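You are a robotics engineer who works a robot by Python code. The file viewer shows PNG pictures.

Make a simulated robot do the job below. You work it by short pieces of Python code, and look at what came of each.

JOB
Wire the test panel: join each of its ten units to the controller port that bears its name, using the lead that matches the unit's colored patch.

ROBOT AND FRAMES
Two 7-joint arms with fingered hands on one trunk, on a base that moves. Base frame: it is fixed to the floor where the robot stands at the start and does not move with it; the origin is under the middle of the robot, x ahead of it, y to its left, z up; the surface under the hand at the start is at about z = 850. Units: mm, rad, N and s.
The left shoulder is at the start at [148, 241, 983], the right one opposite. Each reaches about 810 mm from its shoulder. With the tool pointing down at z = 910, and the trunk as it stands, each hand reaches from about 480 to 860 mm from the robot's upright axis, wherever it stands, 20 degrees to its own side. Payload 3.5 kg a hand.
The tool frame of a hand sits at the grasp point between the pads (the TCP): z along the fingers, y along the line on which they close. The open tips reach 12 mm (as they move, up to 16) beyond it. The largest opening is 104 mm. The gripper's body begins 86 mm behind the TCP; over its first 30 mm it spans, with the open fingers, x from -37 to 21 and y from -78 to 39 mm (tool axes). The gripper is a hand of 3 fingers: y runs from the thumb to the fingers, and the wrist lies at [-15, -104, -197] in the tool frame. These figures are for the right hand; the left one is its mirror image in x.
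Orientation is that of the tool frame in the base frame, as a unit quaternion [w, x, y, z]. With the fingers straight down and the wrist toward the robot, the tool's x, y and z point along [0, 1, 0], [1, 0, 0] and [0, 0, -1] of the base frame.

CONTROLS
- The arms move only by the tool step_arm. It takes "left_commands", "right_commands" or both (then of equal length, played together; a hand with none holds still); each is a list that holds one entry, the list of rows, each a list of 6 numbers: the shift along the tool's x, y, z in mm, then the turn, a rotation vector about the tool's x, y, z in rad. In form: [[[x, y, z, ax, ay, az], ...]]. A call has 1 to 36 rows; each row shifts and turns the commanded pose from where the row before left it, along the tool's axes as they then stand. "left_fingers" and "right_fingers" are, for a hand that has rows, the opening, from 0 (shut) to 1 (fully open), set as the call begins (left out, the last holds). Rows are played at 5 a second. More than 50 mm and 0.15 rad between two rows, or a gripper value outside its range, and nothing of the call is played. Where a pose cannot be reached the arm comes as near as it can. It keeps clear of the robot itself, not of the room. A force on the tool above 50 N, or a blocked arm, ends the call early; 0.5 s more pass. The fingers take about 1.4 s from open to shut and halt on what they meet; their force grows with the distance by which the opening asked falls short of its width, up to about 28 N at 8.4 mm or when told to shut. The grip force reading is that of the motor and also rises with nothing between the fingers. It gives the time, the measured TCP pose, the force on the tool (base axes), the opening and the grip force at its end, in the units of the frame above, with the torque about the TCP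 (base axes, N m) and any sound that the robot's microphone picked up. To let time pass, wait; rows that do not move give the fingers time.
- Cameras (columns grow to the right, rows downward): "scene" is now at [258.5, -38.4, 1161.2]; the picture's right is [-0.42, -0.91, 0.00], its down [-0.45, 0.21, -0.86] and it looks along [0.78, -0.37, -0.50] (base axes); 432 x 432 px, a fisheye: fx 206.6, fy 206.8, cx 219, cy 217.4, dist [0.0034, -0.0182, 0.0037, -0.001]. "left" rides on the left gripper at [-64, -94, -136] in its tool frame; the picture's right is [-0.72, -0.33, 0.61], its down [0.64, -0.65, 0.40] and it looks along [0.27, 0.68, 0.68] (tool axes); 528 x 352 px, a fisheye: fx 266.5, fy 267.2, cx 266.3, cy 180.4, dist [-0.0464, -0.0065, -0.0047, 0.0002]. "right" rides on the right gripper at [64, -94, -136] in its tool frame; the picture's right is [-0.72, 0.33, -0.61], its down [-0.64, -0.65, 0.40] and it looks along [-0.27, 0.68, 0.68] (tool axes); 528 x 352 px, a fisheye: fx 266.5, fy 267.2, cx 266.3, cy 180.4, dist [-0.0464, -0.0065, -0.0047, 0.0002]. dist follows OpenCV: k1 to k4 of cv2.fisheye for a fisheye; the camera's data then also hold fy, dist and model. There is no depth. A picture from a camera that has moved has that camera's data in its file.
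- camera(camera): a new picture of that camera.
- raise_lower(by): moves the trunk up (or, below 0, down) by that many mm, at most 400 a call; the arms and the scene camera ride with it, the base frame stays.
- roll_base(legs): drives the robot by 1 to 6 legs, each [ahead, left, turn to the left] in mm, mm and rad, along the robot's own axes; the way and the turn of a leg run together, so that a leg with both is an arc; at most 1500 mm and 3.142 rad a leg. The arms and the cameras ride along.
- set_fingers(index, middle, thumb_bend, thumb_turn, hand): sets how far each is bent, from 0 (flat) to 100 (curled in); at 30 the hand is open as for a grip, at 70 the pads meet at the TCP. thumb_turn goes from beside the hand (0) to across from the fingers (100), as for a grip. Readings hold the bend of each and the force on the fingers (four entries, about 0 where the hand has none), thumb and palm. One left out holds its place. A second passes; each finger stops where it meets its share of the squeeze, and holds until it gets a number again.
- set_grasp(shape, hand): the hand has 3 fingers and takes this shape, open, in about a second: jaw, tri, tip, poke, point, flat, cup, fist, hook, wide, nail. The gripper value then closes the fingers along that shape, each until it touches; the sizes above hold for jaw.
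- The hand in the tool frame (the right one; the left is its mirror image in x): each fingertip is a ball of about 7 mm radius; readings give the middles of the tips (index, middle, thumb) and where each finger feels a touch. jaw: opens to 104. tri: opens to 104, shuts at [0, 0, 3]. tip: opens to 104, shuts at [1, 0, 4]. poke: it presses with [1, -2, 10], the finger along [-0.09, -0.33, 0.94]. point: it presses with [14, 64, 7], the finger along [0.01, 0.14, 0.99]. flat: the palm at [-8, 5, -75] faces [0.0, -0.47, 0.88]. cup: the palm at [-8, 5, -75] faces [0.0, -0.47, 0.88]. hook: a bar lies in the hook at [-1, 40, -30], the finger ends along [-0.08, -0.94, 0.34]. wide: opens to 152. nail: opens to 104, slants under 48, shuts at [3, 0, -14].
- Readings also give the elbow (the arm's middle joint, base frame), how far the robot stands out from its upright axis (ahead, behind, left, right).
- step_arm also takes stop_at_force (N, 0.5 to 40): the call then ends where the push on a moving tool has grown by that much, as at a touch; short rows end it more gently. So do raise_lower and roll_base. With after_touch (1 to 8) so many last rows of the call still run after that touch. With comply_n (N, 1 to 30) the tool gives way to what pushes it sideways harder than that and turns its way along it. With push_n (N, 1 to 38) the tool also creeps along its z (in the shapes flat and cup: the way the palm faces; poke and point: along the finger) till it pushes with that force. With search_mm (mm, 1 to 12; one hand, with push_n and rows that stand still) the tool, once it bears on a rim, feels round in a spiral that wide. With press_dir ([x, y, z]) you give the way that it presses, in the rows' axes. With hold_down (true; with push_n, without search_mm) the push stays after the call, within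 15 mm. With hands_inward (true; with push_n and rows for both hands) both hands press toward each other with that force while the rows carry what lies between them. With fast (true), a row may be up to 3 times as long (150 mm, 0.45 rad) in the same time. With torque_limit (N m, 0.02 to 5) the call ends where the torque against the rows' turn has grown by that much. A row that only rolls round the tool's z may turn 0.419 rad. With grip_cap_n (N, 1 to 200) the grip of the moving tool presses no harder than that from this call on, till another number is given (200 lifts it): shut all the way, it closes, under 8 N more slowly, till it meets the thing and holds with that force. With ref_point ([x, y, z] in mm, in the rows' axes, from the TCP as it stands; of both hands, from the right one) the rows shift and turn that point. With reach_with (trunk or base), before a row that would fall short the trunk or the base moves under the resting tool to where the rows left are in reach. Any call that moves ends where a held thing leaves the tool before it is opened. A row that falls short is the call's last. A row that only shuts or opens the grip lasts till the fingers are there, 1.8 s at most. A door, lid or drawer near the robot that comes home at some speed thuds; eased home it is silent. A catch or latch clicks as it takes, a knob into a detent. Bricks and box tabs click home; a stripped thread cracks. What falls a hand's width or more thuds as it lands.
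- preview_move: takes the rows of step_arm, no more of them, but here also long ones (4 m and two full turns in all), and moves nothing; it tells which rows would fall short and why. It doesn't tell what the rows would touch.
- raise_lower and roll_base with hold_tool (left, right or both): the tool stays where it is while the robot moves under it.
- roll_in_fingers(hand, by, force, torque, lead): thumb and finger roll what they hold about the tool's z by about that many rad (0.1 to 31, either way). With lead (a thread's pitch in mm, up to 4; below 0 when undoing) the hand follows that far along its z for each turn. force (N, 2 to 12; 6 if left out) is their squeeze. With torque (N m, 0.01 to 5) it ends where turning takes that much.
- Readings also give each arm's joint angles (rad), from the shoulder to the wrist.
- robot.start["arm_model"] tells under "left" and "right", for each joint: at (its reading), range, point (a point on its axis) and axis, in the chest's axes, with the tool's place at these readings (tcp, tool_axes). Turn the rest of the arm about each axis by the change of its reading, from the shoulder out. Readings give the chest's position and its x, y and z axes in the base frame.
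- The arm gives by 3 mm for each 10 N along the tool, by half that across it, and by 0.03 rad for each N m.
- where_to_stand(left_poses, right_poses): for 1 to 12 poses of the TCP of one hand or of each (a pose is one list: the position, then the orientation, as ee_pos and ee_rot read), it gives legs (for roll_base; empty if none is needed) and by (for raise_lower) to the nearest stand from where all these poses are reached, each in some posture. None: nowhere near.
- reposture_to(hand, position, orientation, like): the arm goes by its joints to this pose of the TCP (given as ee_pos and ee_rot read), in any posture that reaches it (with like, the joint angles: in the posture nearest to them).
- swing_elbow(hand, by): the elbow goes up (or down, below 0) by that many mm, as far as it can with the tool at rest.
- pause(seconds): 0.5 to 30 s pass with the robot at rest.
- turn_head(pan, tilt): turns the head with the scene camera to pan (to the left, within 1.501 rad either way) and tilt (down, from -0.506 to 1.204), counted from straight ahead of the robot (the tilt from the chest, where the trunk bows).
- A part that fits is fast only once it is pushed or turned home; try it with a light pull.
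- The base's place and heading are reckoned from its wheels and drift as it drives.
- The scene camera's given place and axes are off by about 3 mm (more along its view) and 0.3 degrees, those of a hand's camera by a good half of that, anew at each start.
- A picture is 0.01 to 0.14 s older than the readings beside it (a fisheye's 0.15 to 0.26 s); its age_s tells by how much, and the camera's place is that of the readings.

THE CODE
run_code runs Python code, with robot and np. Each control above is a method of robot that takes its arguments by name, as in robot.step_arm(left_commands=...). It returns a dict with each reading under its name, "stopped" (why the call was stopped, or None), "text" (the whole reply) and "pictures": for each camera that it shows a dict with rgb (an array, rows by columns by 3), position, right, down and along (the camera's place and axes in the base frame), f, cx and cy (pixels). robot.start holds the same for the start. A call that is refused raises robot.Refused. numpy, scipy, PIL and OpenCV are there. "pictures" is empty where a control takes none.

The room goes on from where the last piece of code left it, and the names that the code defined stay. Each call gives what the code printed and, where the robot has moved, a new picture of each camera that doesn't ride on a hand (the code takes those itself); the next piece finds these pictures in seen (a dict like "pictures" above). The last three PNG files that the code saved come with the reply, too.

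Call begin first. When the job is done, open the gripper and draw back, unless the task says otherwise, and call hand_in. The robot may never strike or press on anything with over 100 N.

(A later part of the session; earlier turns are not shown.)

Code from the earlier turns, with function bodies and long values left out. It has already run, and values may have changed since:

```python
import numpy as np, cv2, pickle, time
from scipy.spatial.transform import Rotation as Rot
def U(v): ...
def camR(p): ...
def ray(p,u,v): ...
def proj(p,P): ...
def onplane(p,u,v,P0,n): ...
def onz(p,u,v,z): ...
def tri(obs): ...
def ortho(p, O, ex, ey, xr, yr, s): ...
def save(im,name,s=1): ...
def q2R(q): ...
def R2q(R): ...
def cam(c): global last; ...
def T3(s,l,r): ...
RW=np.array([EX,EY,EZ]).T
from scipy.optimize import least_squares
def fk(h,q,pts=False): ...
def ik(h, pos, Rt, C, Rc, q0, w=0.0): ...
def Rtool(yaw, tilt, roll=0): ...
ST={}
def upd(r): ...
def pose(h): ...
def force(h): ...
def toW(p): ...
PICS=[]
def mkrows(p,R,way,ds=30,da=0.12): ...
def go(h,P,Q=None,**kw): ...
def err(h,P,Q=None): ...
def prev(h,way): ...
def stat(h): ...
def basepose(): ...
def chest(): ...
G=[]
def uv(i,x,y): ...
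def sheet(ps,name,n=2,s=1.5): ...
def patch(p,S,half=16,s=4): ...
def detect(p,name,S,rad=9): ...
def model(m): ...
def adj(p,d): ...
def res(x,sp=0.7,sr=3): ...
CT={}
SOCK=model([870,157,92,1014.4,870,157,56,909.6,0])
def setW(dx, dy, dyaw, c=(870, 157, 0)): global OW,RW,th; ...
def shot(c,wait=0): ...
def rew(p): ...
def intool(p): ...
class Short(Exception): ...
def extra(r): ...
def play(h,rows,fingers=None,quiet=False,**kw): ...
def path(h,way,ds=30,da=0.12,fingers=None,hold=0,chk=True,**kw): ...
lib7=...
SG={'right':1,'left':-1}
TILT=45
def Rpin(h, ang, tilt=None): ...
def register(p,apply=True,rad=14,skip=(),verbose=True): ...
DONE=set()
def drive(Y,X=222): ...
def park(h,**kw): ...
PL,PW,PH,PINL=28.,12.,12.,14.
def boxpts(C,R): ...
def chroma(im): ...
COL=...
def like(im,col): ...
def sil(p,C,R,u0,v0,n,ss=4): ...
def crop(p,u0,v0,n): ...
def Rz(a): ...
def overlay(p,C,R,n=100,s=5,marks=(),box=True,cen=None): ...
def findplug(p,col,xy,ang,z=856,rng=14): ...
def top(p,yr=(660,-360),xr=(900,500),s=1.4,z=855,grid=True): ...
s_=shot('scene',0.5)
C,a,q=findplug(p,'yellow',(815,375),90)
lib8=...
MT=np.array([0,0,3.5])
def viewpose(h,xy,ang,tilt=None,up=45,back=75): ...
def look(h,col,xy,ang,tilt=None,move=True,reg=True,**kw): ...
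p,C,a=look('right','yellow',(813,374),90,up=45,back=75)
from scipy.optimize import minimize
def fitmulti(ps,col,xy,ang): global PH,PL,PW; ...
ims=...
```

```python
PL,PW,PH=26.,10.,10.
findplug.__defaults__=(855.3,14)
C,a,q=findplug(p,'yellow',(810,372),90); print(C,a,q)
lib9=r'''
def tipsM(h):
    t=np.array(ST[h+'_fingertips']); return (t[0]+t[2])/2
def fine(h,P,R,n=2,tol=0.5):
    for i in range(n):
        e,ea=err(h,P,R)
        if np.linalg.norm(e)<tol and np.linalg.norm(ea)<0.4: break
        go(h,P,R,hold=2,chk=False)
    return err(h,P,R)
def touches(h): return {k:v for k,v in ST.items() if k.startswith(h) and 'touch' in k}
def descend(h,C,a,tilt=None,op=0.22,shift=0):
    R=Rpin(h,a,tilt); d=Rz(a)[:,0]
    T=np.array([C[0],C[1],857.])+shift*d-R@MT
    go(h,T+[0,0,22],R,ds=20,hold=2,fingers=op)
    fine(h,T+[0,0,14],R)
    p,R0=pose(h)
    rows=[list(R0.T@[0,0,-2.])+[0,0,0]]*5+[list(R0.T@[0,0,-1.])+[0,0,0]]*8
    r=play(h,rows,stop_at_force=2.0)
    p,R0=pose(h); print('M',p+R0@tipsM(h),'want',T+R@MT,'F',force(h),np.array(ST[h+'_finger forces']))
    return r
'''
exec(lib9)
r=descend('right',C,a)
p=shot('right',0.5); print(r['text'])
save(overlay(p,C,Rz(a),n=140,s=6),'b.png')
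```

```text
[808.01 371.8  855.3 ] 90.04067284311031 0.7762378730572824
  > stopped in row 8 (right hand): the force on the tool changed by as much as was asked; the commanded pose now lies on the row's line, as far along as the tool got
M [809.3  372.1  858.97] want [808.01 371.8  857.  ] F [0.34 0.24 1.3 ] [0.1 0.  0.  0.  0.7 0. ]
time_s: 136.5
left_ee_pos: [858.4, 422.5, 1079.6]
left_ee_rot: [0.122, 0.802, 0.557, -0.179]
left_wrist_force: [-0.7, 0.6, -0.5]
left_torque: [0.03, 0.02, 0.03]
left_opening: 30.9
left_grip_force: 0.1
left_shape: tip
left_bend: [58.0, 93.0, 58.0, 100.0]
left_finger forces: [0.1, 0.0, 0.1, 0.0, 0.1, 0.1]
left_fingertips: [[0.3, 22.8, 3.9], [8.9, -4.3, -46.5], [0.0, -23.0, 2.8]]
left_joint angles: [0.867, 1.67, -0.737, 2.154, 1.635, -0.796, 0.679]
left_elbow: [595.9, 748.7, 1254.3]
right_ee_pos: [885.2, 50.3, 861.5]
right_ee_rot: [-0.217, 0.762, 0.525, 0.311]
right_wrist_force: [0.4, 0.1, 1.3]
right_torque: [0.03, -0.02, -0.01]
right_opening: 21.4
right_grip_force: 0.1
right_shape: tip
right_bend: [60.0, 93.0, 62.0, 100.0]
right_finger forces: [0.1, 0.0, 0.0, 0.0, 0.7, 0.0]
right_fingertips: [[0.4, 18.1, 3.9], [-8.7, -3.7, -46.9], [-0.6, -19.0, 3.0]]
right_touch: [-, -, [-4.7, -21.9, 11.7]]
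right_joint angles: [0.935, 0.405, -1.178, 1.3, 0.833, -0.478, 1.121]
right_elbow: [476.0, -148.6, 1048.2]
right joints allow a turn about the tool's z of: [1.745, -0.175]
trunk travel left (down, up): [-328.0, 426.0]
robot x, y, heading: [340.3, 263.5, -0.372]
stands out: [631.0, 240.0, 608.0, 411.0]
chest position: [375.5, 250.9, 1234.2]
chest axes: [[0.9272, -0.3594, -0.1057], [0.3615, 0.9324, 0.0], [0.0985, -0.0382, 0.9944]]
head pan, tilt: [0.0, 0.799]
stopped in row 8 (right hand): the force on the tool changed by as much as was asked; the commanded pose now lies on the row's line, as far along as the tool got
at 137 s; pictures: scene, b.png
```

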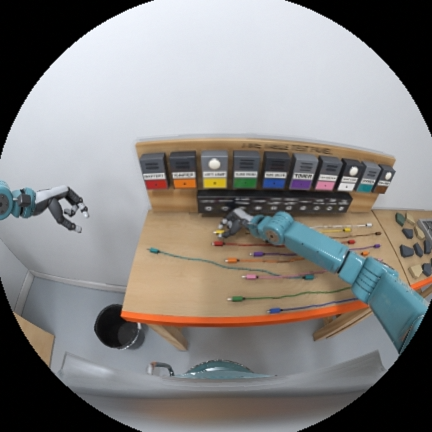

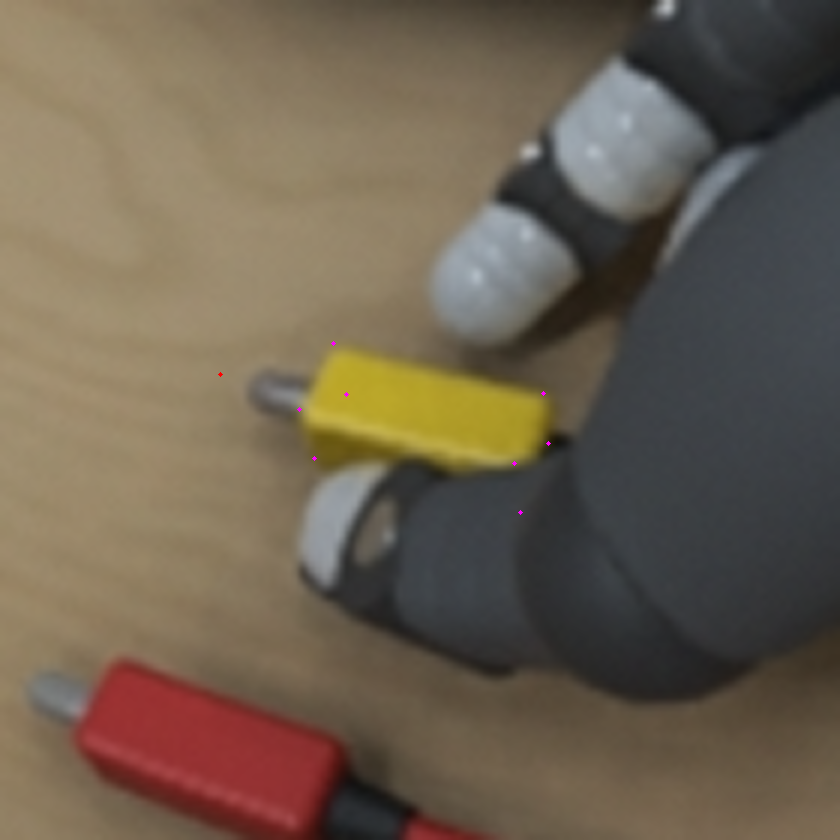

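```python
h='right'
r=play(h,[[0]*6]*8,fingers=0.0,grip_cap_n=6)
def hand(h): print('open',ST[h+'_opening'],'grip',ST[h+'_grip_force'],'tips',ST[h+'_fingertips'][0],ST[h+'_fingertips'][2],'touch',ST.get(h+'_touch'),'ff',ST[h+'_finger forces'],'F',force(h))
hand(h); print(pose(h)[0])
p1=shot(h,0.5)
r=play(h,[[0]*6]*5,fingers=0.0,grip_cap_n=15); hand(h)
p2=shot(h,0.5)
save(np.hstack([overlay(p_,C,Rz(a),n=100,s=6) for p_ in (p1,p2)]),'b.png')
```

```text
open 6.9 grip 3.1 tips [0.8, 9.4, 3.9] [-0.2, -14.0, 3.1] touch [[1.7, 3.9, 3.9], None, [-1.5, -9.0, 5.3]] ff [3.5, 0.0, 0.0, 0.1, 4.1, 0.0] F [ 0.25 -0.65  1.  ]
[809.76 369.75 861.6 ]
open 6.7 grip 6.7 tips [0.8, 9.4, 3.9] [0.1, -12.6, 2.8] touch [[1.2, 5.0, 4.1], None, [-0.3, -8.2, 3.8]] ff [6.4, 0.1, 0.0, 0.0, 7.0, 0.1] F [ 0.44 -0.05 -0.4 ]
at 141 s; pictures: scene, b.png
```

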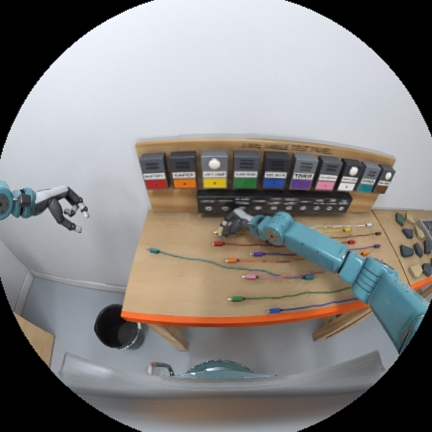

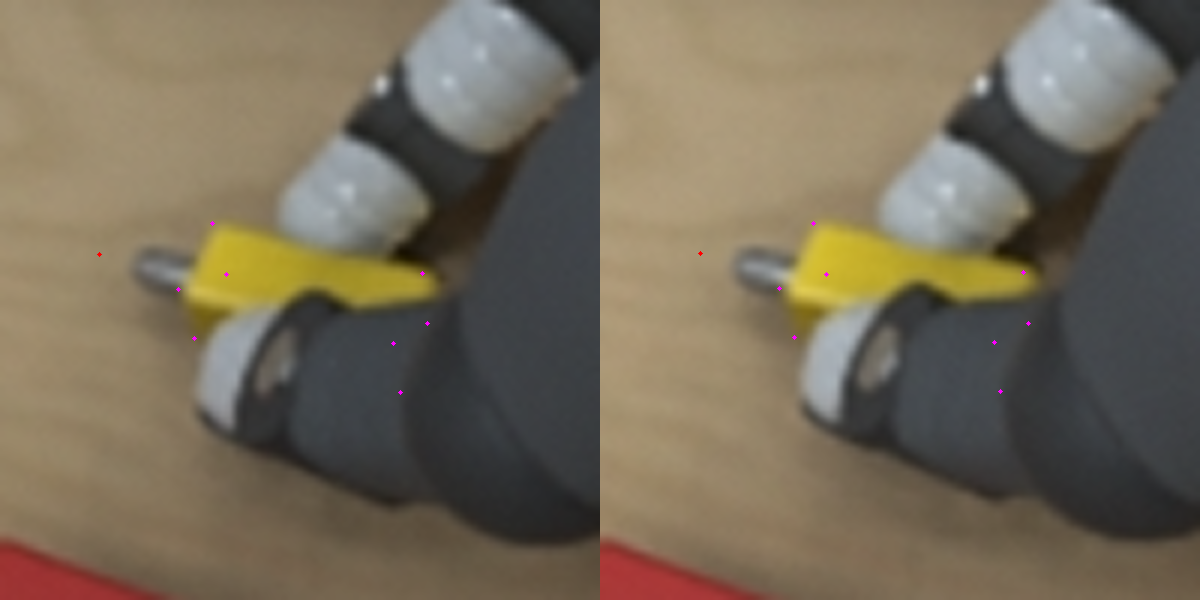

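```python
play(h,[[0]*6]*5,fingers=0.17); hand(h)
p,R0=pose(h)
for i in range(3):
    play(h,[list(R0.T@[0,0,-1.])+[0,0,0]]+[[0]*6]*3); p,R0=pose(h); print(p+R0@tipsM(h),RW.T@np.array(ST[h+'_mean force'])); hand(h)
    if force(h)[2]>5: break
r=play(h,[[0]*6]*8,fingers=0.0,grip_cap_n=16); hand(h); p,R0=pose(h); print(p+R0@tipsM(h))
p2=shot(h,0.5)
save(overlay(p2,C,Rz(a),n=100,s=6),'b.png')
```

```text
open 16.0 grip 0.0 tips [0.3, 15.1, 3.4] [1.3, -17.4, 3.4] touch [[-4.9, 15.6, 12.3], None, None] ff [0.3, 0.1, 0.0, 0.0, 0.1, 0.0] F [-0.25 -0.74  0.4 ]
[808.91 373.33 859.36] [0.01 0.35 0.01]
open 17.5 grip 0.1 tips [0.6, 15.6, 4.5] [1.3, -17.4, 3.4] touch [[-4.9, 15.6, 12.3], None, None] ff [0.0, 0.0, 0.0, 0.0, 0.0, 0.0] F [ 0.49  0.4  -0.8 ]
[809.02 373.06 859.36] [-0.02  0.56  2.55]
open 17.0 grip 0.0 tips [0.6, 15.6, 4.5] [1.3, -17.4, 3.4] touch [[-5.2, 17.7, 11.5], None, [-5.4, -19.2, 11.9]] ff [1.7, 0.0, 0.0, 0.0, 1.4, 0.1] F [0.61 0.66 3.1 ]
[809.91 370.94 860.17] [-0.89 -0.37  4.4 ]
open 18.7 grip 6.6 tips [0.4, 10.7, 2.0] [2.1, -11.3, 1.4] touch [[-0.2, 7.7, 3.7], None, [0.8, -6.0, 2.4]] ff [10.0, 0.0, 0.0, 0.0, 9.3, 0.1] F [-0.07  0.19  3.1 ]
open 14.5 grip 16.4 tips [1.4, 11.2, 2.7] [1.6, -10.9, 2.4] touch [[0.3, 6.8, 3.6], None, [1.3, -5.2, 3.2]] ff [13.8, 0.0, 0.1, 0.0, 14.4, 0.0] F [-0.83 -0.64  4.  ]
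[810.45 371.75 860.04]
at 149 s; pictures: scene, b.png
```

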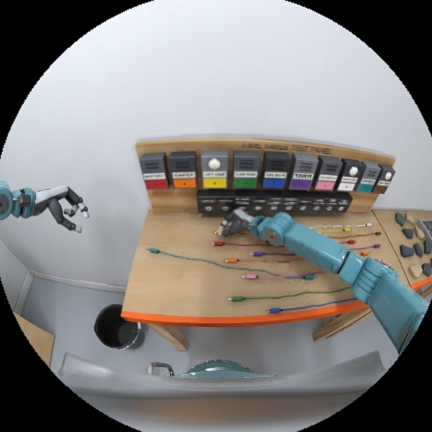

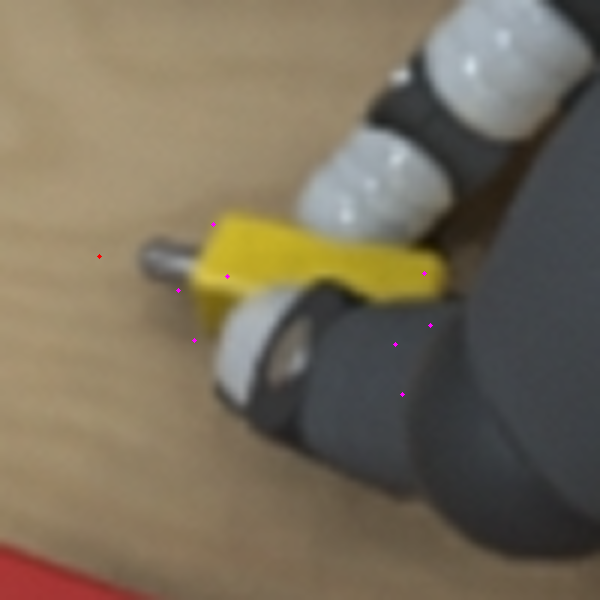

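```python
p,R0=pose(h)
go(h,p+[-8,0,30],R0,ds=6,hold=3); hand(h)
p3=shot(h,0.5)
Rp=R0.T@Rz(a); Ct=R0.T@(C-p); print(Ct,Rp)
save(np.hstack([overlay(intool(p_),Ct,Rp,n=100,s=6) for p_ in (p2,p3)]),'b.png')
```

```text
open 13.0 grip 7.0 tips [0.9, 12.3, 2.2] [1.5, -11.3, 2.7] touch [[1.1, 7.3, 2.8], None, [1.1, -4.7, 1.9]] ff [4.9, 0.1, 0.0, 0.1, 4.9, 0.0] F [-0.07 -0.67 -0.4 ]
[-1.8  -2.29  5.96] [[ 0.71 -0.    0.7 ]
 [-0.   -1.   -0.  ]
 [ 0.7  -0.   -0.71]]
at 151 s; pictures: scene, b.png
```

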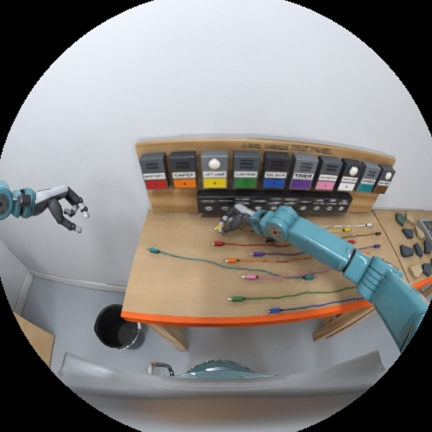

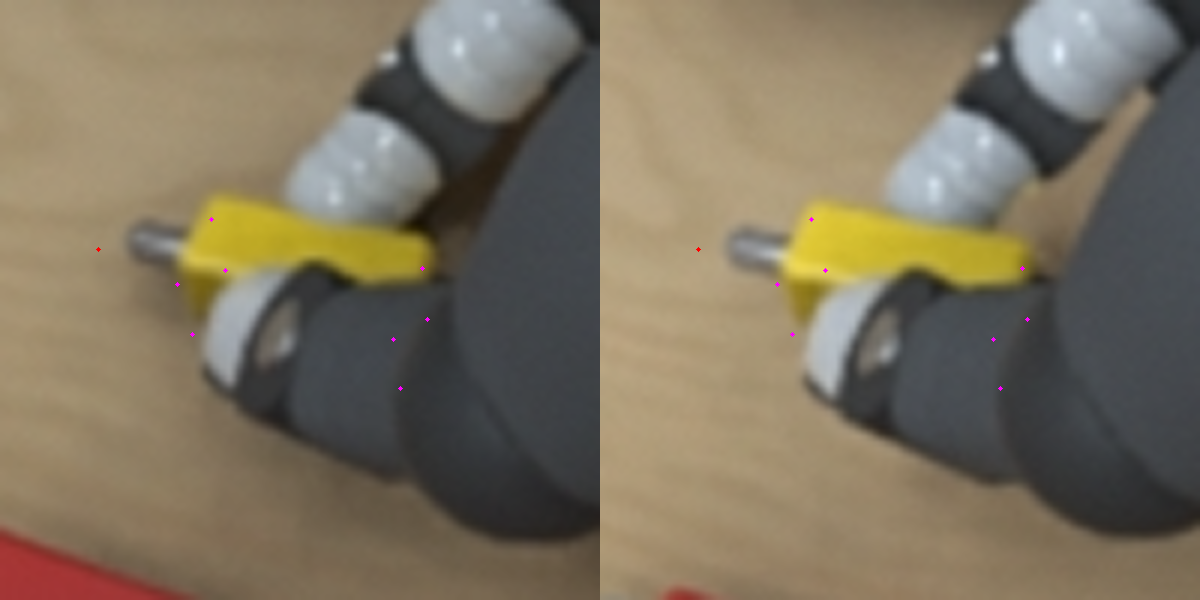

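```python
for cap in (16,25):
    r=play(h,[[0]*6]*6,fingers=0.0,grip_cap_n=cap); hand(h)
r=play(h,[[0]*6]*6); hand(h)
p4=shot(h,0.5)
save(np.hstack([overlay(intool(p_),Ct,Rp,n=100,s=6) for p_ in (p3,p4)]),'b.png')
```

```text
open 12.9 grip 6.9 tips [0.9, 12.3, 2.2] [1.5, -11.3, 2.7] touch [[1.7, 6.9, 3.1], None, [1.1, -5.2, 2.3]] ff [5.0, 0.0, 0.0, 0.0, 4.9, 0.1] F [-0.65 -0.25  0.  ]
open 12.3 grip 11.6 tips [0.7, 11.3, 3.1] [2.7, -9.4, 1.8] touch [[0.9, 6.7, 3.7], None, [1.1, -5.2, 2.5]] ff [8.7, 0.0, 0.1, 0.0, 8.6, 0.0] F [-0.74  0.25 -0.4 ]
open 12.3 grip 10.8 tips [0.7, 11.3, 3.1] [2.7, -9.4, 1.8] touch [[1.0, 7.4, 3.1], None, [0.9, -4.8, 2.2]] ff [8.7, 0.0, 0.0, 0.1, 8.7, 0.0] F [ 0.13 -0.06 -0.6 ]
at 156 s; pictures: scene, b.png
```

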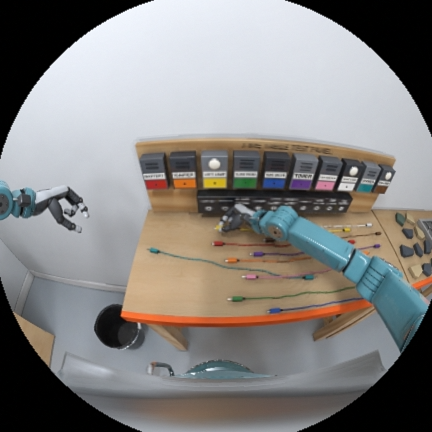

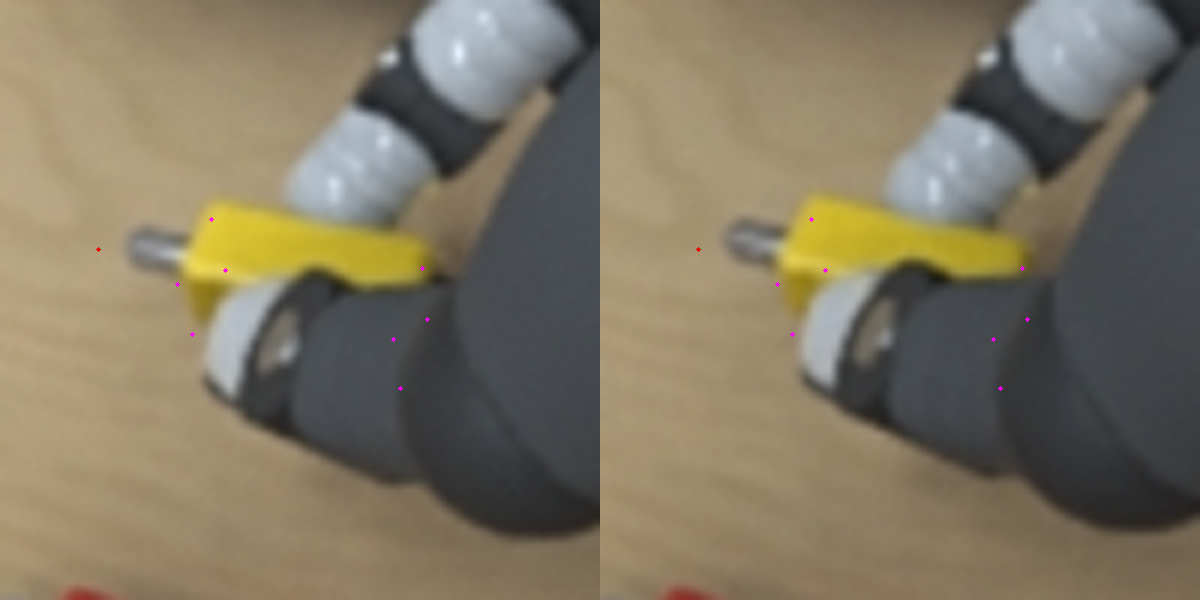

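```python
r=play(h,[[0]*6]*4,fingers=0.0,grip_cap_n=200); hand(h)
S=SOCK['Pyellow']; R=Rpin(h,0)
path(h,[([795,350,925],Rpin(h,90)),([785,260,930],Rpin(h,55)),([800,S[1],916],R)],ds=12,da=0.08,hold=2); hand(h); stat(h)
p5=shot(h,0.7); register(p5)
s_=shot('scene')
save(p5['rgb'],'a.png',2)
save(overlay(intool(p5),Ct,Rp,n=100,s=6),'b.png'); save(top(s_),'t.png')
```

```text
open 11.1 grip 12.5 tips [0.7, 11.3, 3.1] [0.5, -10.1, 2.8] touch [[1.3, 6.5, 2.8], None, [0.8, -4.9, 3.2]] ff [9.7, 0.0, 0.1, 0.1, 9.8, 0.1] F [-0.51 -0.62  0.1 ]
open 11.0 grip 12.8 tips [0.7, 11.3, 3.1] [0.9, -10.9, 2.5] touch [[0.9, 7.0, 2.8], None, [1.3, -5.1, 3.1]] ff [9.9, 0.0, 0.0, 0.1, 10.0, 0.0] F [ 0.48 -0.14  1.  ]
right p [799.23 186.3  916.8 ] z [ 0.71 -0.   -0.71] F [ 0.48 -0.14  1.  ] open 11.0 grip 12.8 q [ 0.64  0.17 -0.76  1.62 -0.51 -1.79  2.37] elb [450.92 103.61 981.7 ]
register n=10 [ 1.12  0.67 -0.58  0.56] rms 0.14
at 163 s; pictures: scene, a.png, b.png, t.png
```

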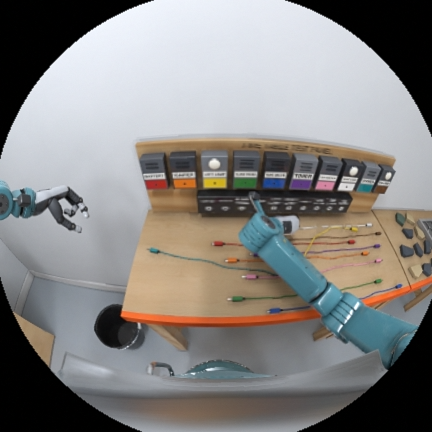

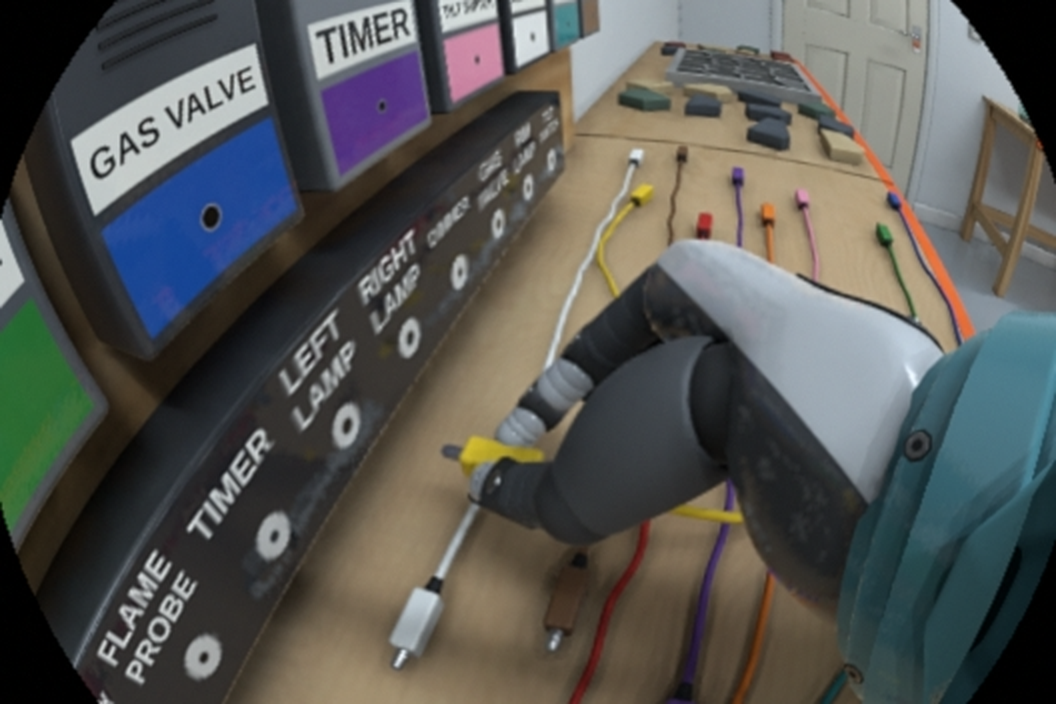

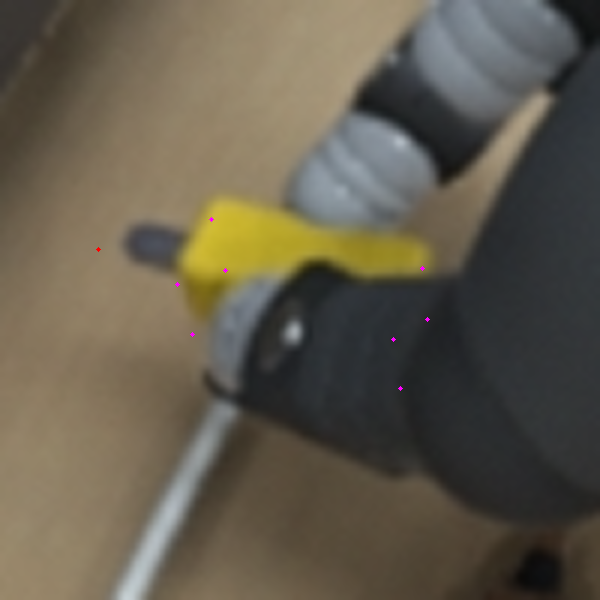

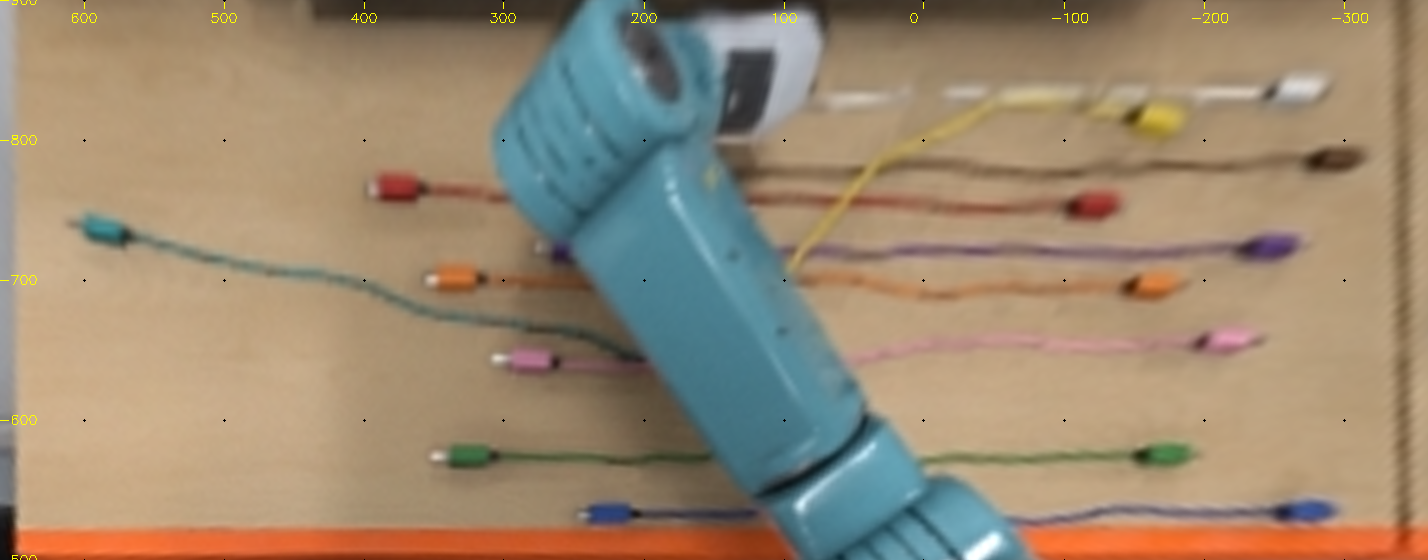

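```python
PL,PW,PH=26.,10.4,10.4
lib10=r'''
def touchmid(h):
    t=ST.get(h+'_touch'); 
    if not t or t[0] is None or t[2] is None: return None
    return (np.array(t[0])+np.array(t[2]))/2
def axisview(p,Ct,Rp,S=None,n=84,s=8,Lp=12):
    q=intool(p); cen=Ct+Rp[:,0]*16
    u,v=proj(q,cen); u0,v0=int(u-n/2),int(v-n/2)
    im=cv2.resize(crop(p,u0,v0,n),None,fx=s,fy=s,interpolation=cv2.INTER_CUBIC)
    f=lambda c,P: tuple(np.round((proj(c,P)-[u0,v0]+0.5)*s-0.5).astype(int).tolist())
    for P in boxpts(Ct,Rp): cv2.circle(im,f(q,P),2,(255,0,255),-1)
    for l in (13,18,23,28): cv2.circle(im,f(q,Ct+Rp[:,0]*l),2,(255,0,0),-1)
    if S is not None:
        for l in (0,5,10,15): cv2.circle(im,f(p,S-[l,0,0]),2,(0,255,0),-1)
    return im
def plugW(h,Ct,Rp,p=None):
    if p is None: P,R=pose(h)
    else:
        R=camR(p)@camR(CT[h]).T; P=p['position']-R@CT[h]['position']
    return P+R@Ct,R@Rp
'''
exec(lib10)
Ct=np.array([-1.5,1.0,5.7]); R=Rpin(h,0); Rp=R.T@np.eye(3); print(Rp)
T=S-[13+11+6,0,0]-R@Ct
go(h,T,R,ds=8,hold=2); print(fine(h,T,R))
p6=shot(h,0.7); register(p6,skip=('Pyellow',)); print(plugW(h,Ct,Rp,p6)[0]-S,plugW(h,Ct,Rp)[0]-S)
save(axisview(p6,Ct,Rp,S),'b.png')
```

```text
[[ 0.71  0.    0.71]
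 [ 0.   -1.    0.  ]
 [ 0.71  0.   -0.71]]
(array([ 0.41, -0.23,  0.89]), array([ 0.  , -0.01,  0.35]))
register n=7 [ 0.5  -0.57 -0.32  0.67] rms 0.17
[-30.31   0.44  -0.4 ] [-30.81   0.84  -0.79]
at 166 s; pictures: scene, b.png
```

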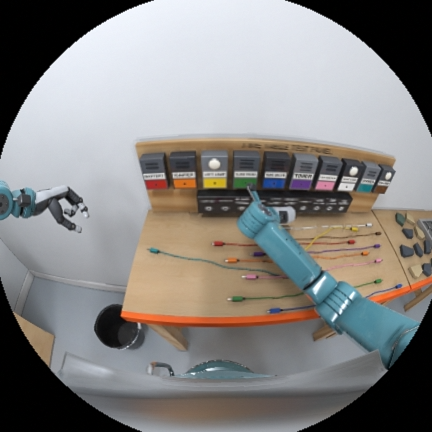

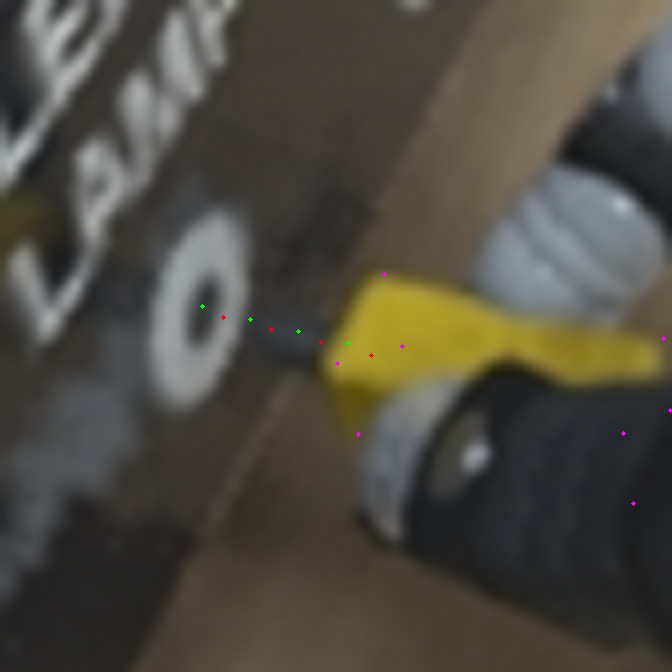

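```python
def step(h,d,n=1,hold=0,**kw):
    p,R0=pose(h); return play(h,[list(R0.T@(np.array(d,float)/n))+[0,0,0]]*n+[[0]*6]*hold,**kw)
def mf(h): return RW.T@np.array(ST[h+'_mean force'])
step(h,[0,-1.0,1.0],hold=1)
r=step(h,[17,0,0],17,stop_at_force=3)
p7=shot(h,0.7); print(plugW(h,Ct,Rp,p7)[0]-S,plugW(h,Ct,Rp)[0]-S,mf(h)); hand(h)
save(axisview(p7,Ct,Rp,S),'b.png')
```

```text
> stopped in row 12 (right hand): the force on the tool changed by as much as was asked; the commanded pose now lies on the row's line, as far along as the tool got
[-22.5  -1.6  -0.7] [-23.04  -1.04  -0.89] [-0.14  0.33  0.13]
open 11.5 grip 12.4 tips [0.2, 10.1, 2.3] [1.0, -10.8, 2.8] touch [[1.3, 5.8, 2.8], None, [0.7, -6.1, 3.3]] ff [10.6, 0.0, 0.2, 0.0, 11.3, 0.0] F [-0.65  1.15  0.6 ]
at 171 s; pictures: scene, b.png
```

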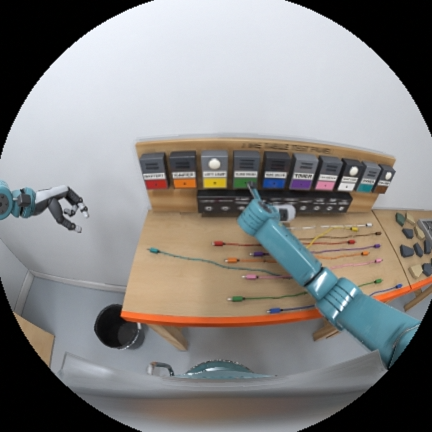

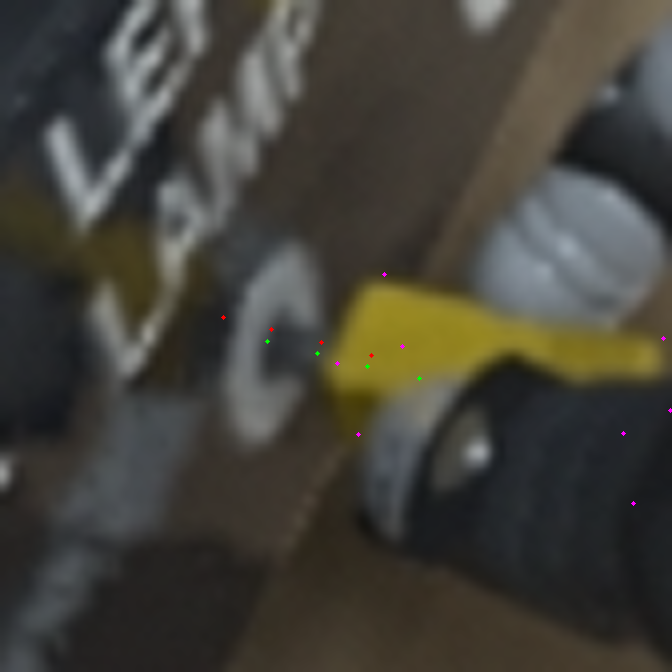

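```python
for i in range(8):
    r=step(h,[1.0,0,0],1,hold=3); print(plugW(h,Ct,Rp)[0]-S,mf(h),ST[h+'_grip_force'],touchmid(h))
    if np.linalg.norm(mf(h))>7: break
p7=shot(h,0.5); print(plugW(h,Ct,Rp,p7)[0]-S); hand(h)
save(axisview(p7,Ct,Rp,S),'b.png')
```

```text
[-22.32  -0.98   1.51] [-1.97  0.17 -0.49] 12.8 [ 1.05 -0.6   2.8 ]
[-21.83  -1.43   0.41] [-3.52  0.32  0.12] 28.1 [0.5  1.25 2.3 ]
[-21.35  -1.57  -0.09] [-4.57  0.22 -0.01] 28.1 [1.2  1.25 2.6 ]
[-21.28  -0.37   2.2 ] [-6.49  0.15  0.37] 28.0 [0.8  0.85 2.35]
[-20.87  -0.32   2.3 ] [-7.25  0.27  0.84] 28.0 [1.   1.2  2.35]
[-19.59  -0.31   0.76]
open 10.0 grip 27.8 tips [0.2, 10.1, 2.3] [1.2, -8.6, 2.1] touch [[1.3, 6.7, 2.8], None, [2.0, -4.6, 2.2]] ff [26.0, 0.0, 0.1, 0.1, 26.6, 0.1] F [-7.8   0.26  0.7 ]
at 176 s; pictures: scene, b.png
```

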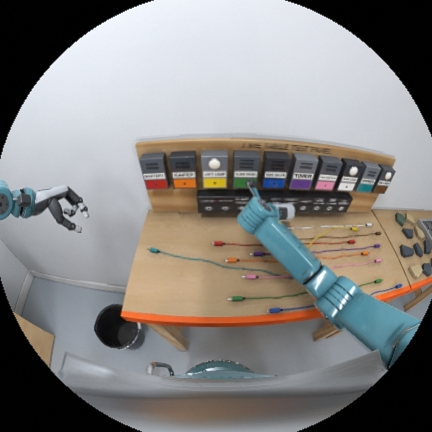

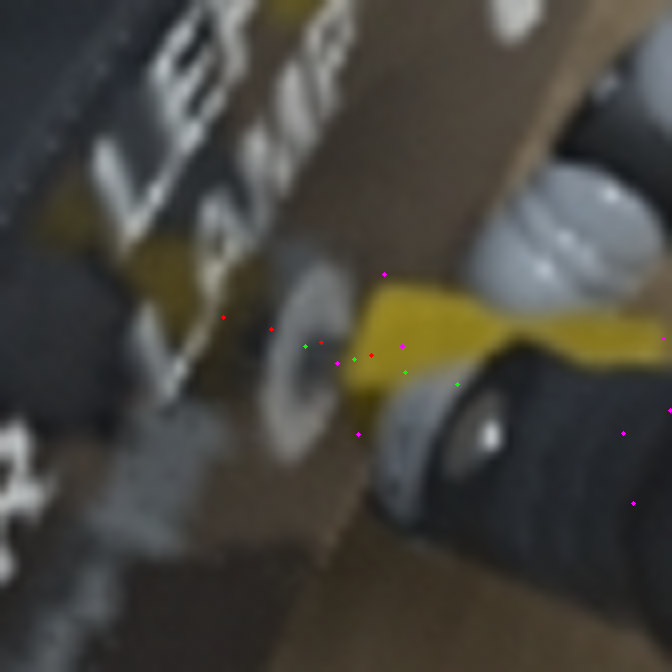

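```python
for i in range(12):
    r=step(h,[1.0,0,0],1,hold=3); print(plugW(h,Ct,Rp)[0]-S,mf(h),ST[h+'_grip_force'],touchmid(h))
    if np.linalg.norm(mf(h))>15: break
p7=shot(h,0.5); print(plugW(h,Ct,Rp,p7)[0]-S); hand(h)
save(axisview(p7,Ct,Rp,S),'b.png')
```

```text
[-20.78  -0.28   2.1 ] [-8.03  0.15  0.53] 28.7 [1.6  0.9  2.45]
[-19.95   0.36   1.7 ] [-9.71  0.89  0.22] 28.1 [1.2  0.85 2.6 ]
[-19.03  -1.22   1.8 ] [-9.77  0.57  0.71] 28.0 [0.85 1.05 2.25]
[-18.61  -1.48   2.  ] [-12.02   1.15   0.07] 28.7 [1.25 1.35 3.4 ]
[-17.84  -0.44   2.09] [-14.06   1.54   0.77] 28.4 [0.95 0.4  2.35]
[-17.71  -0.5    2.19] [-15.27   1.91   0.59] 28.2 [0.75 0.75 2.45]
[-16.76  -0.13   1.11]
open 10.1 grip 27.7 tips [0.4, 9.9, 3.2] [2.8, -9.3, 2.1] touch [[1.3, 8.0, 3.2], None, [2.6, -4.6, 2.2]] ff [25.6, 0.0, 0.1, 0.1, 28.4, 0.1] F [-11.66   2.01   0.3 ]
at 182 s; pictures: scene, b.png
```

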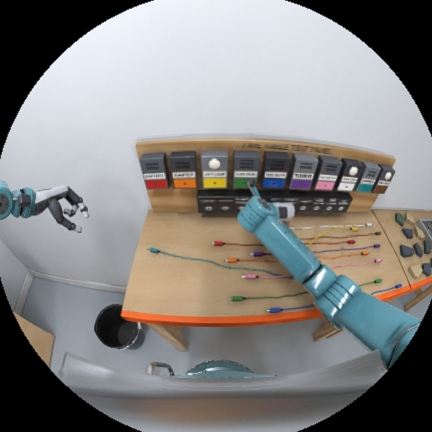

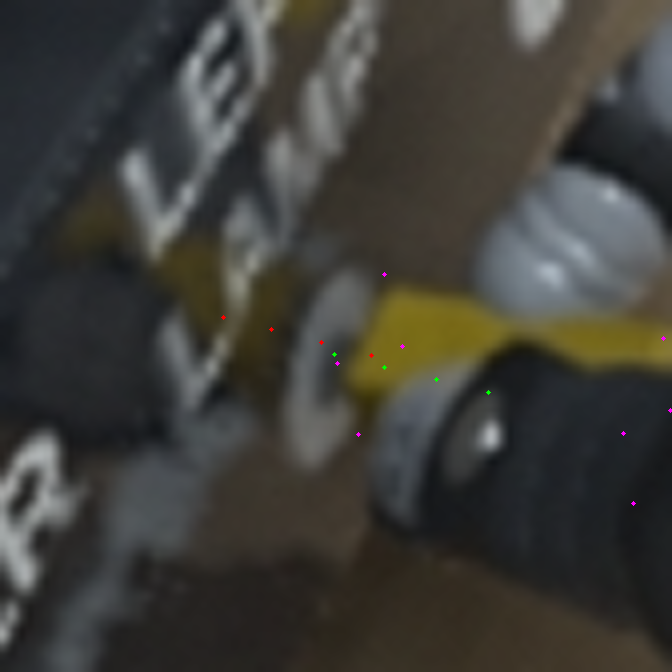

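```python
def ft(h,n=8):
    F=[];T=[]
    for i in range(n):
        r=upd(robot.pause(seconds=0.5)); F.append(r[h+'_mean force']); T.append(r[h+'_torque'])
    return RW.T@np.mean(F,0),1000*RW.T@np.mean(T,0),np.array(F)[:,0]
print(ft(h,12)); hand(h)
p7=shot(h,0.5); print(plugW(h,Ct,Rp,p7)[0]-S)
save(axisview(p7,Ct,Rp,S),'b.png')
```

```text
(array([-11.11,   2.28,  -0.14]), array([ 4.71, 27.61, 35.  ]), array([-10.26, -10.14,  -9.77, -10.1 ,  -9.87,  -9.55,  -9.54,  -9.59,  -9.54,  -9.49,  -8.62,  -8.58]))
open 10.1 grip 28.3 tips [0.4, 9.9, 3.2] [2.8, -9.3, 2.1] touch [[0.7, 6.7, 2.9], None, [2.0, -5.1, 1.6]] ff [25.6, 0.0, 0.1, 0.1, 28.0, 0.0] F [-9.58  2.15 -0.4 ]
[-15.93  -0.24   1.24]
at 188 s; pictures: scene, b.png
```

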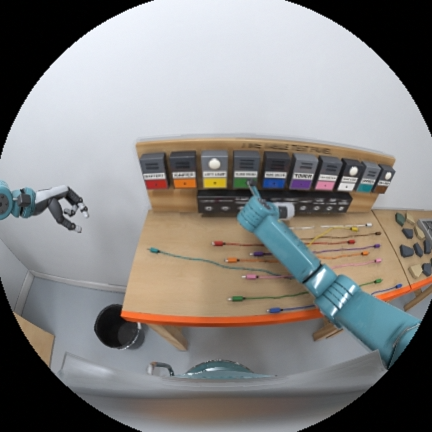

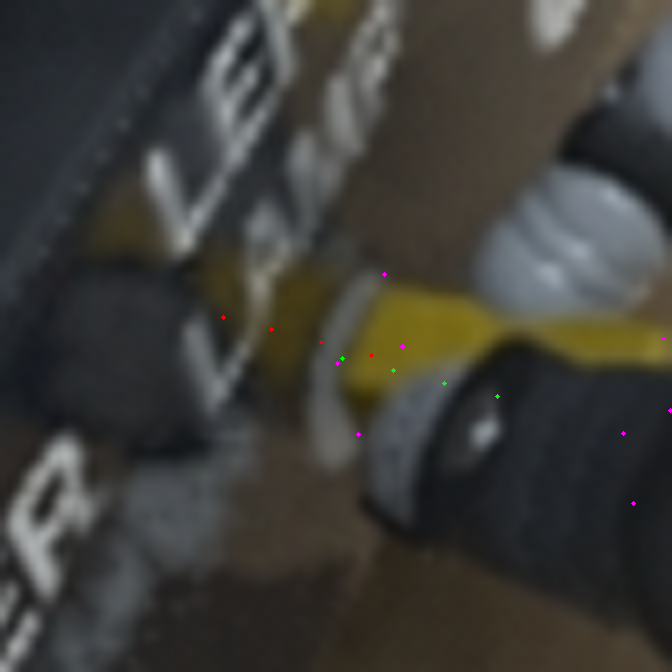

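```python
def pushstep(h,dx,k=0.25,ratio=0.12):
    F=mf(h); d=[dx,np.clip(k*F[1],-.6,.6),np.clip(k*(F[2]+ratio*F[0]),-.6,.6)]
    step(h,d,1,hold=3); return np.array(d)
for i in range(12):
    d=pushstep(h,0.8 if mf(h)[0]>-14 else 0.3); print(d,plugW(h,Ct,Rp)[0]-S,mf(h),ST[h+'_grip_force'],touchmid(h))
    if np.linalg.norm(mf(h))>17: break
p7=shot(h,0.5); print(plugW(h,Ct,Rp,p7)[0]-S); hand(h)
save(axisview(p7,Ct,Rp,S),'b.png')
```

```text
[ 0.8   0.6  -0.33] [-16.15   0.51   0.9 ] [-11.1    2.25   0.04] 28.2 [0.6  1.1  2.65]
[ 0.8   0.56 -0.32] [-14.89  -0.29  -0.7 ] [-12.32   1.43   0.96] 28.1 [0.85 0.85 2.15]
[ 0.8   0.36 -0.13] [-13.6    0.52  -0.3 ] [-14.82   1.38   1.13] 27.6 [1.25 0.6  2.25]
[ 0.3   0.34 -0.16] [-13.6    0.52  -0.3 ] [-14.7    0.86   1.51] 27.7 [0.9  0.85 3.1 ]
[ 0.3   0.21 -0.06] [-13.54   0.62  -0.4 ] [-15.32   1.18   1.55] 28.1 [0.75 0.7  2.45]
[ 0.3   0.3  -0.07] [-13.55   0.63  -0.41] [-15.71   0.85   1.96] 27.9 [0.95 0.7  2.7 ]
[0.3  0.21 0.02] [-13.55   0.63  -0.41] [-15.27   0.64   1.64] 27.6 [0.8 0.9 2.3]
[ 0.3   0.16 -0.05] [-13.27   0.72  -0.4 ] [-17.52  -0.39   1.96] 27.9 [0.7  1.15 2.4 ]
[-12.99   0.07  -0.34]
open 10.2 grip 28.0 tips [1.1, 11.4, 3.6] [1.1, -9.1, 2.4] touch [[1.5, 6.5, 3.1], None, [1.2, -5.7, 2.3]] ff [27.7, 0.0, 0.1, 0.0, 27.1, 0.1] F [-17.94  -0.04   2.5 ]
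at 196 s; pictures: scene, b.png
```

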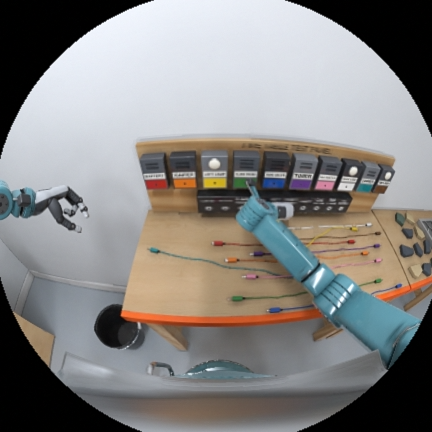

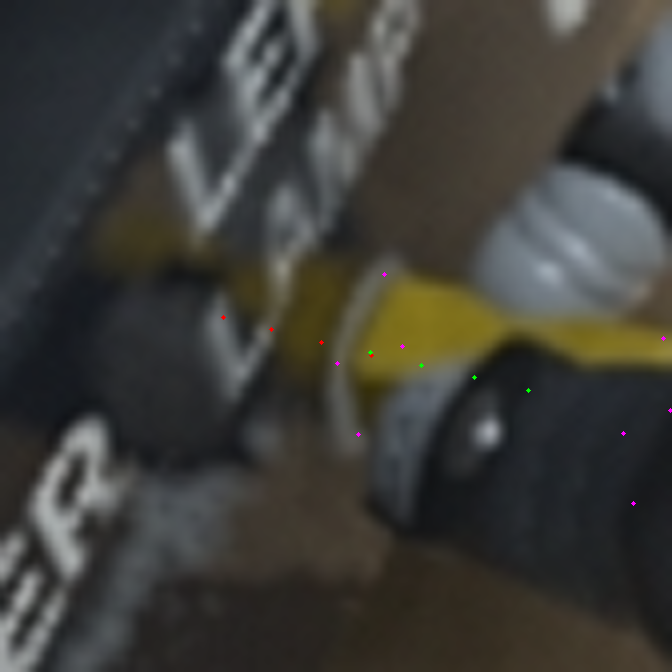

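```python
for i in range(6):
    d=pushstep(h,0.7); print(d,plugW(h,Ct,Rp)[0]-S,mf(h),ST[h+'_grip_force'],touchmid(h))
    if np.linalg.norm(mf(h))>22: break
print(ft(h,6))
p8=shot(h,0.5); print(plugW(h,Ct,Rp,p8)[0]-S); hand(h)
for i in range(10):
    F=mf(h)
    if F[0]>-3: break
    d=pushstep(h,max(-2.5,0.2*F[0])); print(d,plugW(h,Ct,Rp)[0]-S,mf(h))
p9=shot(h,0.5)
save(np.hstack([axisview(p_,Ct,Rp,S) for p_ in (p8,p9)]),'b.png')
```

```text
[ 0.7  -0.13 -0.03] [-12.97  -0.02   1.5 ] [-17.34  -0.59   2.7 ] 27.8 [0.85 1.95 2.35]
[ 0.7  -0.15  0.15] [-12.43   2.22   1.1 ] [-17.14   0.56   2.24] 28.3 [0.45 2.8  2.45]
[0.7  0.14 0.05] [-12.24   2.28   1.  ] [-17.56  -0.6    3.03] 27.7 [-0.3  2.2  2.4]
[ 0.7  -0.15  0.23] [-12.02   2.26   1.1 ] [-17.72   0.49   3.21] 27.6 [0.5  1.75 2.6 ]
[0.7  0.12 0.27] [-11.35   1.34   0.9 ] [-19.09   0.65   3.47] 28.2 [-0.85  2.45  2.3 ]
[0.7  0.16 0.29] [-10.61   1.62   0.9 ] [-19.84  -0.24   3.94] 28.1 [-0.7   1.8   2.35]
(array([-18.94,  -0.61,   3.64]), array([  22.55,   29.9 , -136.67]), array([-18.03, -17.85, -18.24, -17.91, -17.9 , -17.65]))
[-11.08   0.9    1.05]
open 9.7 grip 28.2 tips [1.1, 11.4, 3.6] [-3.2, -7.4, 0.6] touch [[0.8, 8.2, 3.3], None, [-2.2, -4.6, 0.8]] ff [28.4, 0.0, 0.0, 0.1, 27.7, 0.0] F [-18.98  -0.12   4.5 ]
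[-2.5  -0.15  0.4 ] [-10.89   1.51   1.2 ] [-14.36  -0.02   1.43]
[-2.5  -0.   -0.07] [-12.82   1.32   1.21] [-8.18  0.3   2.52]
[-1.64  0.07  0.38] [-13.22   1.28   1.21] [-4.12  0.43  1.23]
[-0.82  0.11  0.18] [-13.33   1.23   1.51] [-3.38 -0.41  0.31]
[-0.68 -0.1  -0.02] [-12.28   1.32   1.61] [-0.93  0.06 -0.17]
at 210 s; pictures: scene, b.png
```

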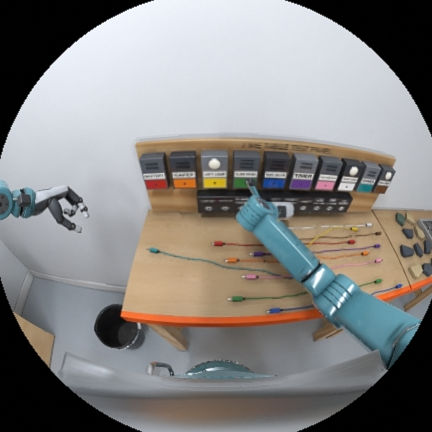

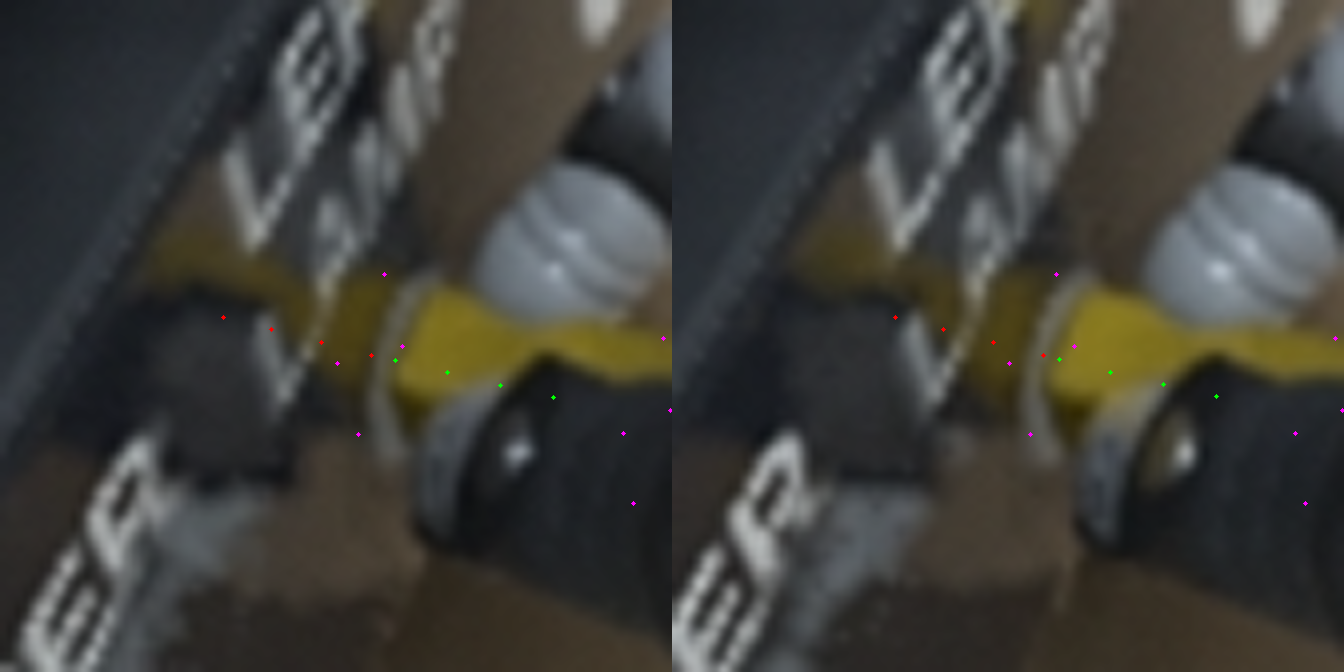

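```python
play(h,[[0]*6]*5,fingers=0.22); hand(h)
p,R0=pose(h); go(h,p+[-12,0,28],R0,ds=8)
go(h,[845,S[1]-40,945],Rpin(h,0,38),ds=15,hold=2); pa=shot(h,0.6); register(pa,skip=('Pyellow',))
go(h,[800,S[1]-70,945],Rpin(h,0,35),ds=15,hold=2); pb=shot(h,0.6); register(pb,skip=('Pyellow',),apply=False)
Cs=S-[13,0,0]
save(np.hstack([overlay(p_,Cs,np.eye(3),n=80,s=8) for p_ in (pa,pb)]),'b.png'); save(pb['rgb'],'a.png',2)
```

```text
open 24.3 grip 0.0 tips [0.0, 19.0, 4.0] [-1.5, -19.1, 2.4] touch [[1.6, 7.6, 2.0], None, [-2.5, -4.1, 2.2]] ff [0.1, 0.1, 0.1, 0.0, 0.0, 0.0] F [-0.54  0.01  0.2 ]
register n=4 [-1.55 -0.4  -0.38  2.52] rms 0.25
register n=8 [ 0.9   1.04  0.26 -0.96] rms 0.21
at 217 s; pictures: scene, b.png, a.png
```

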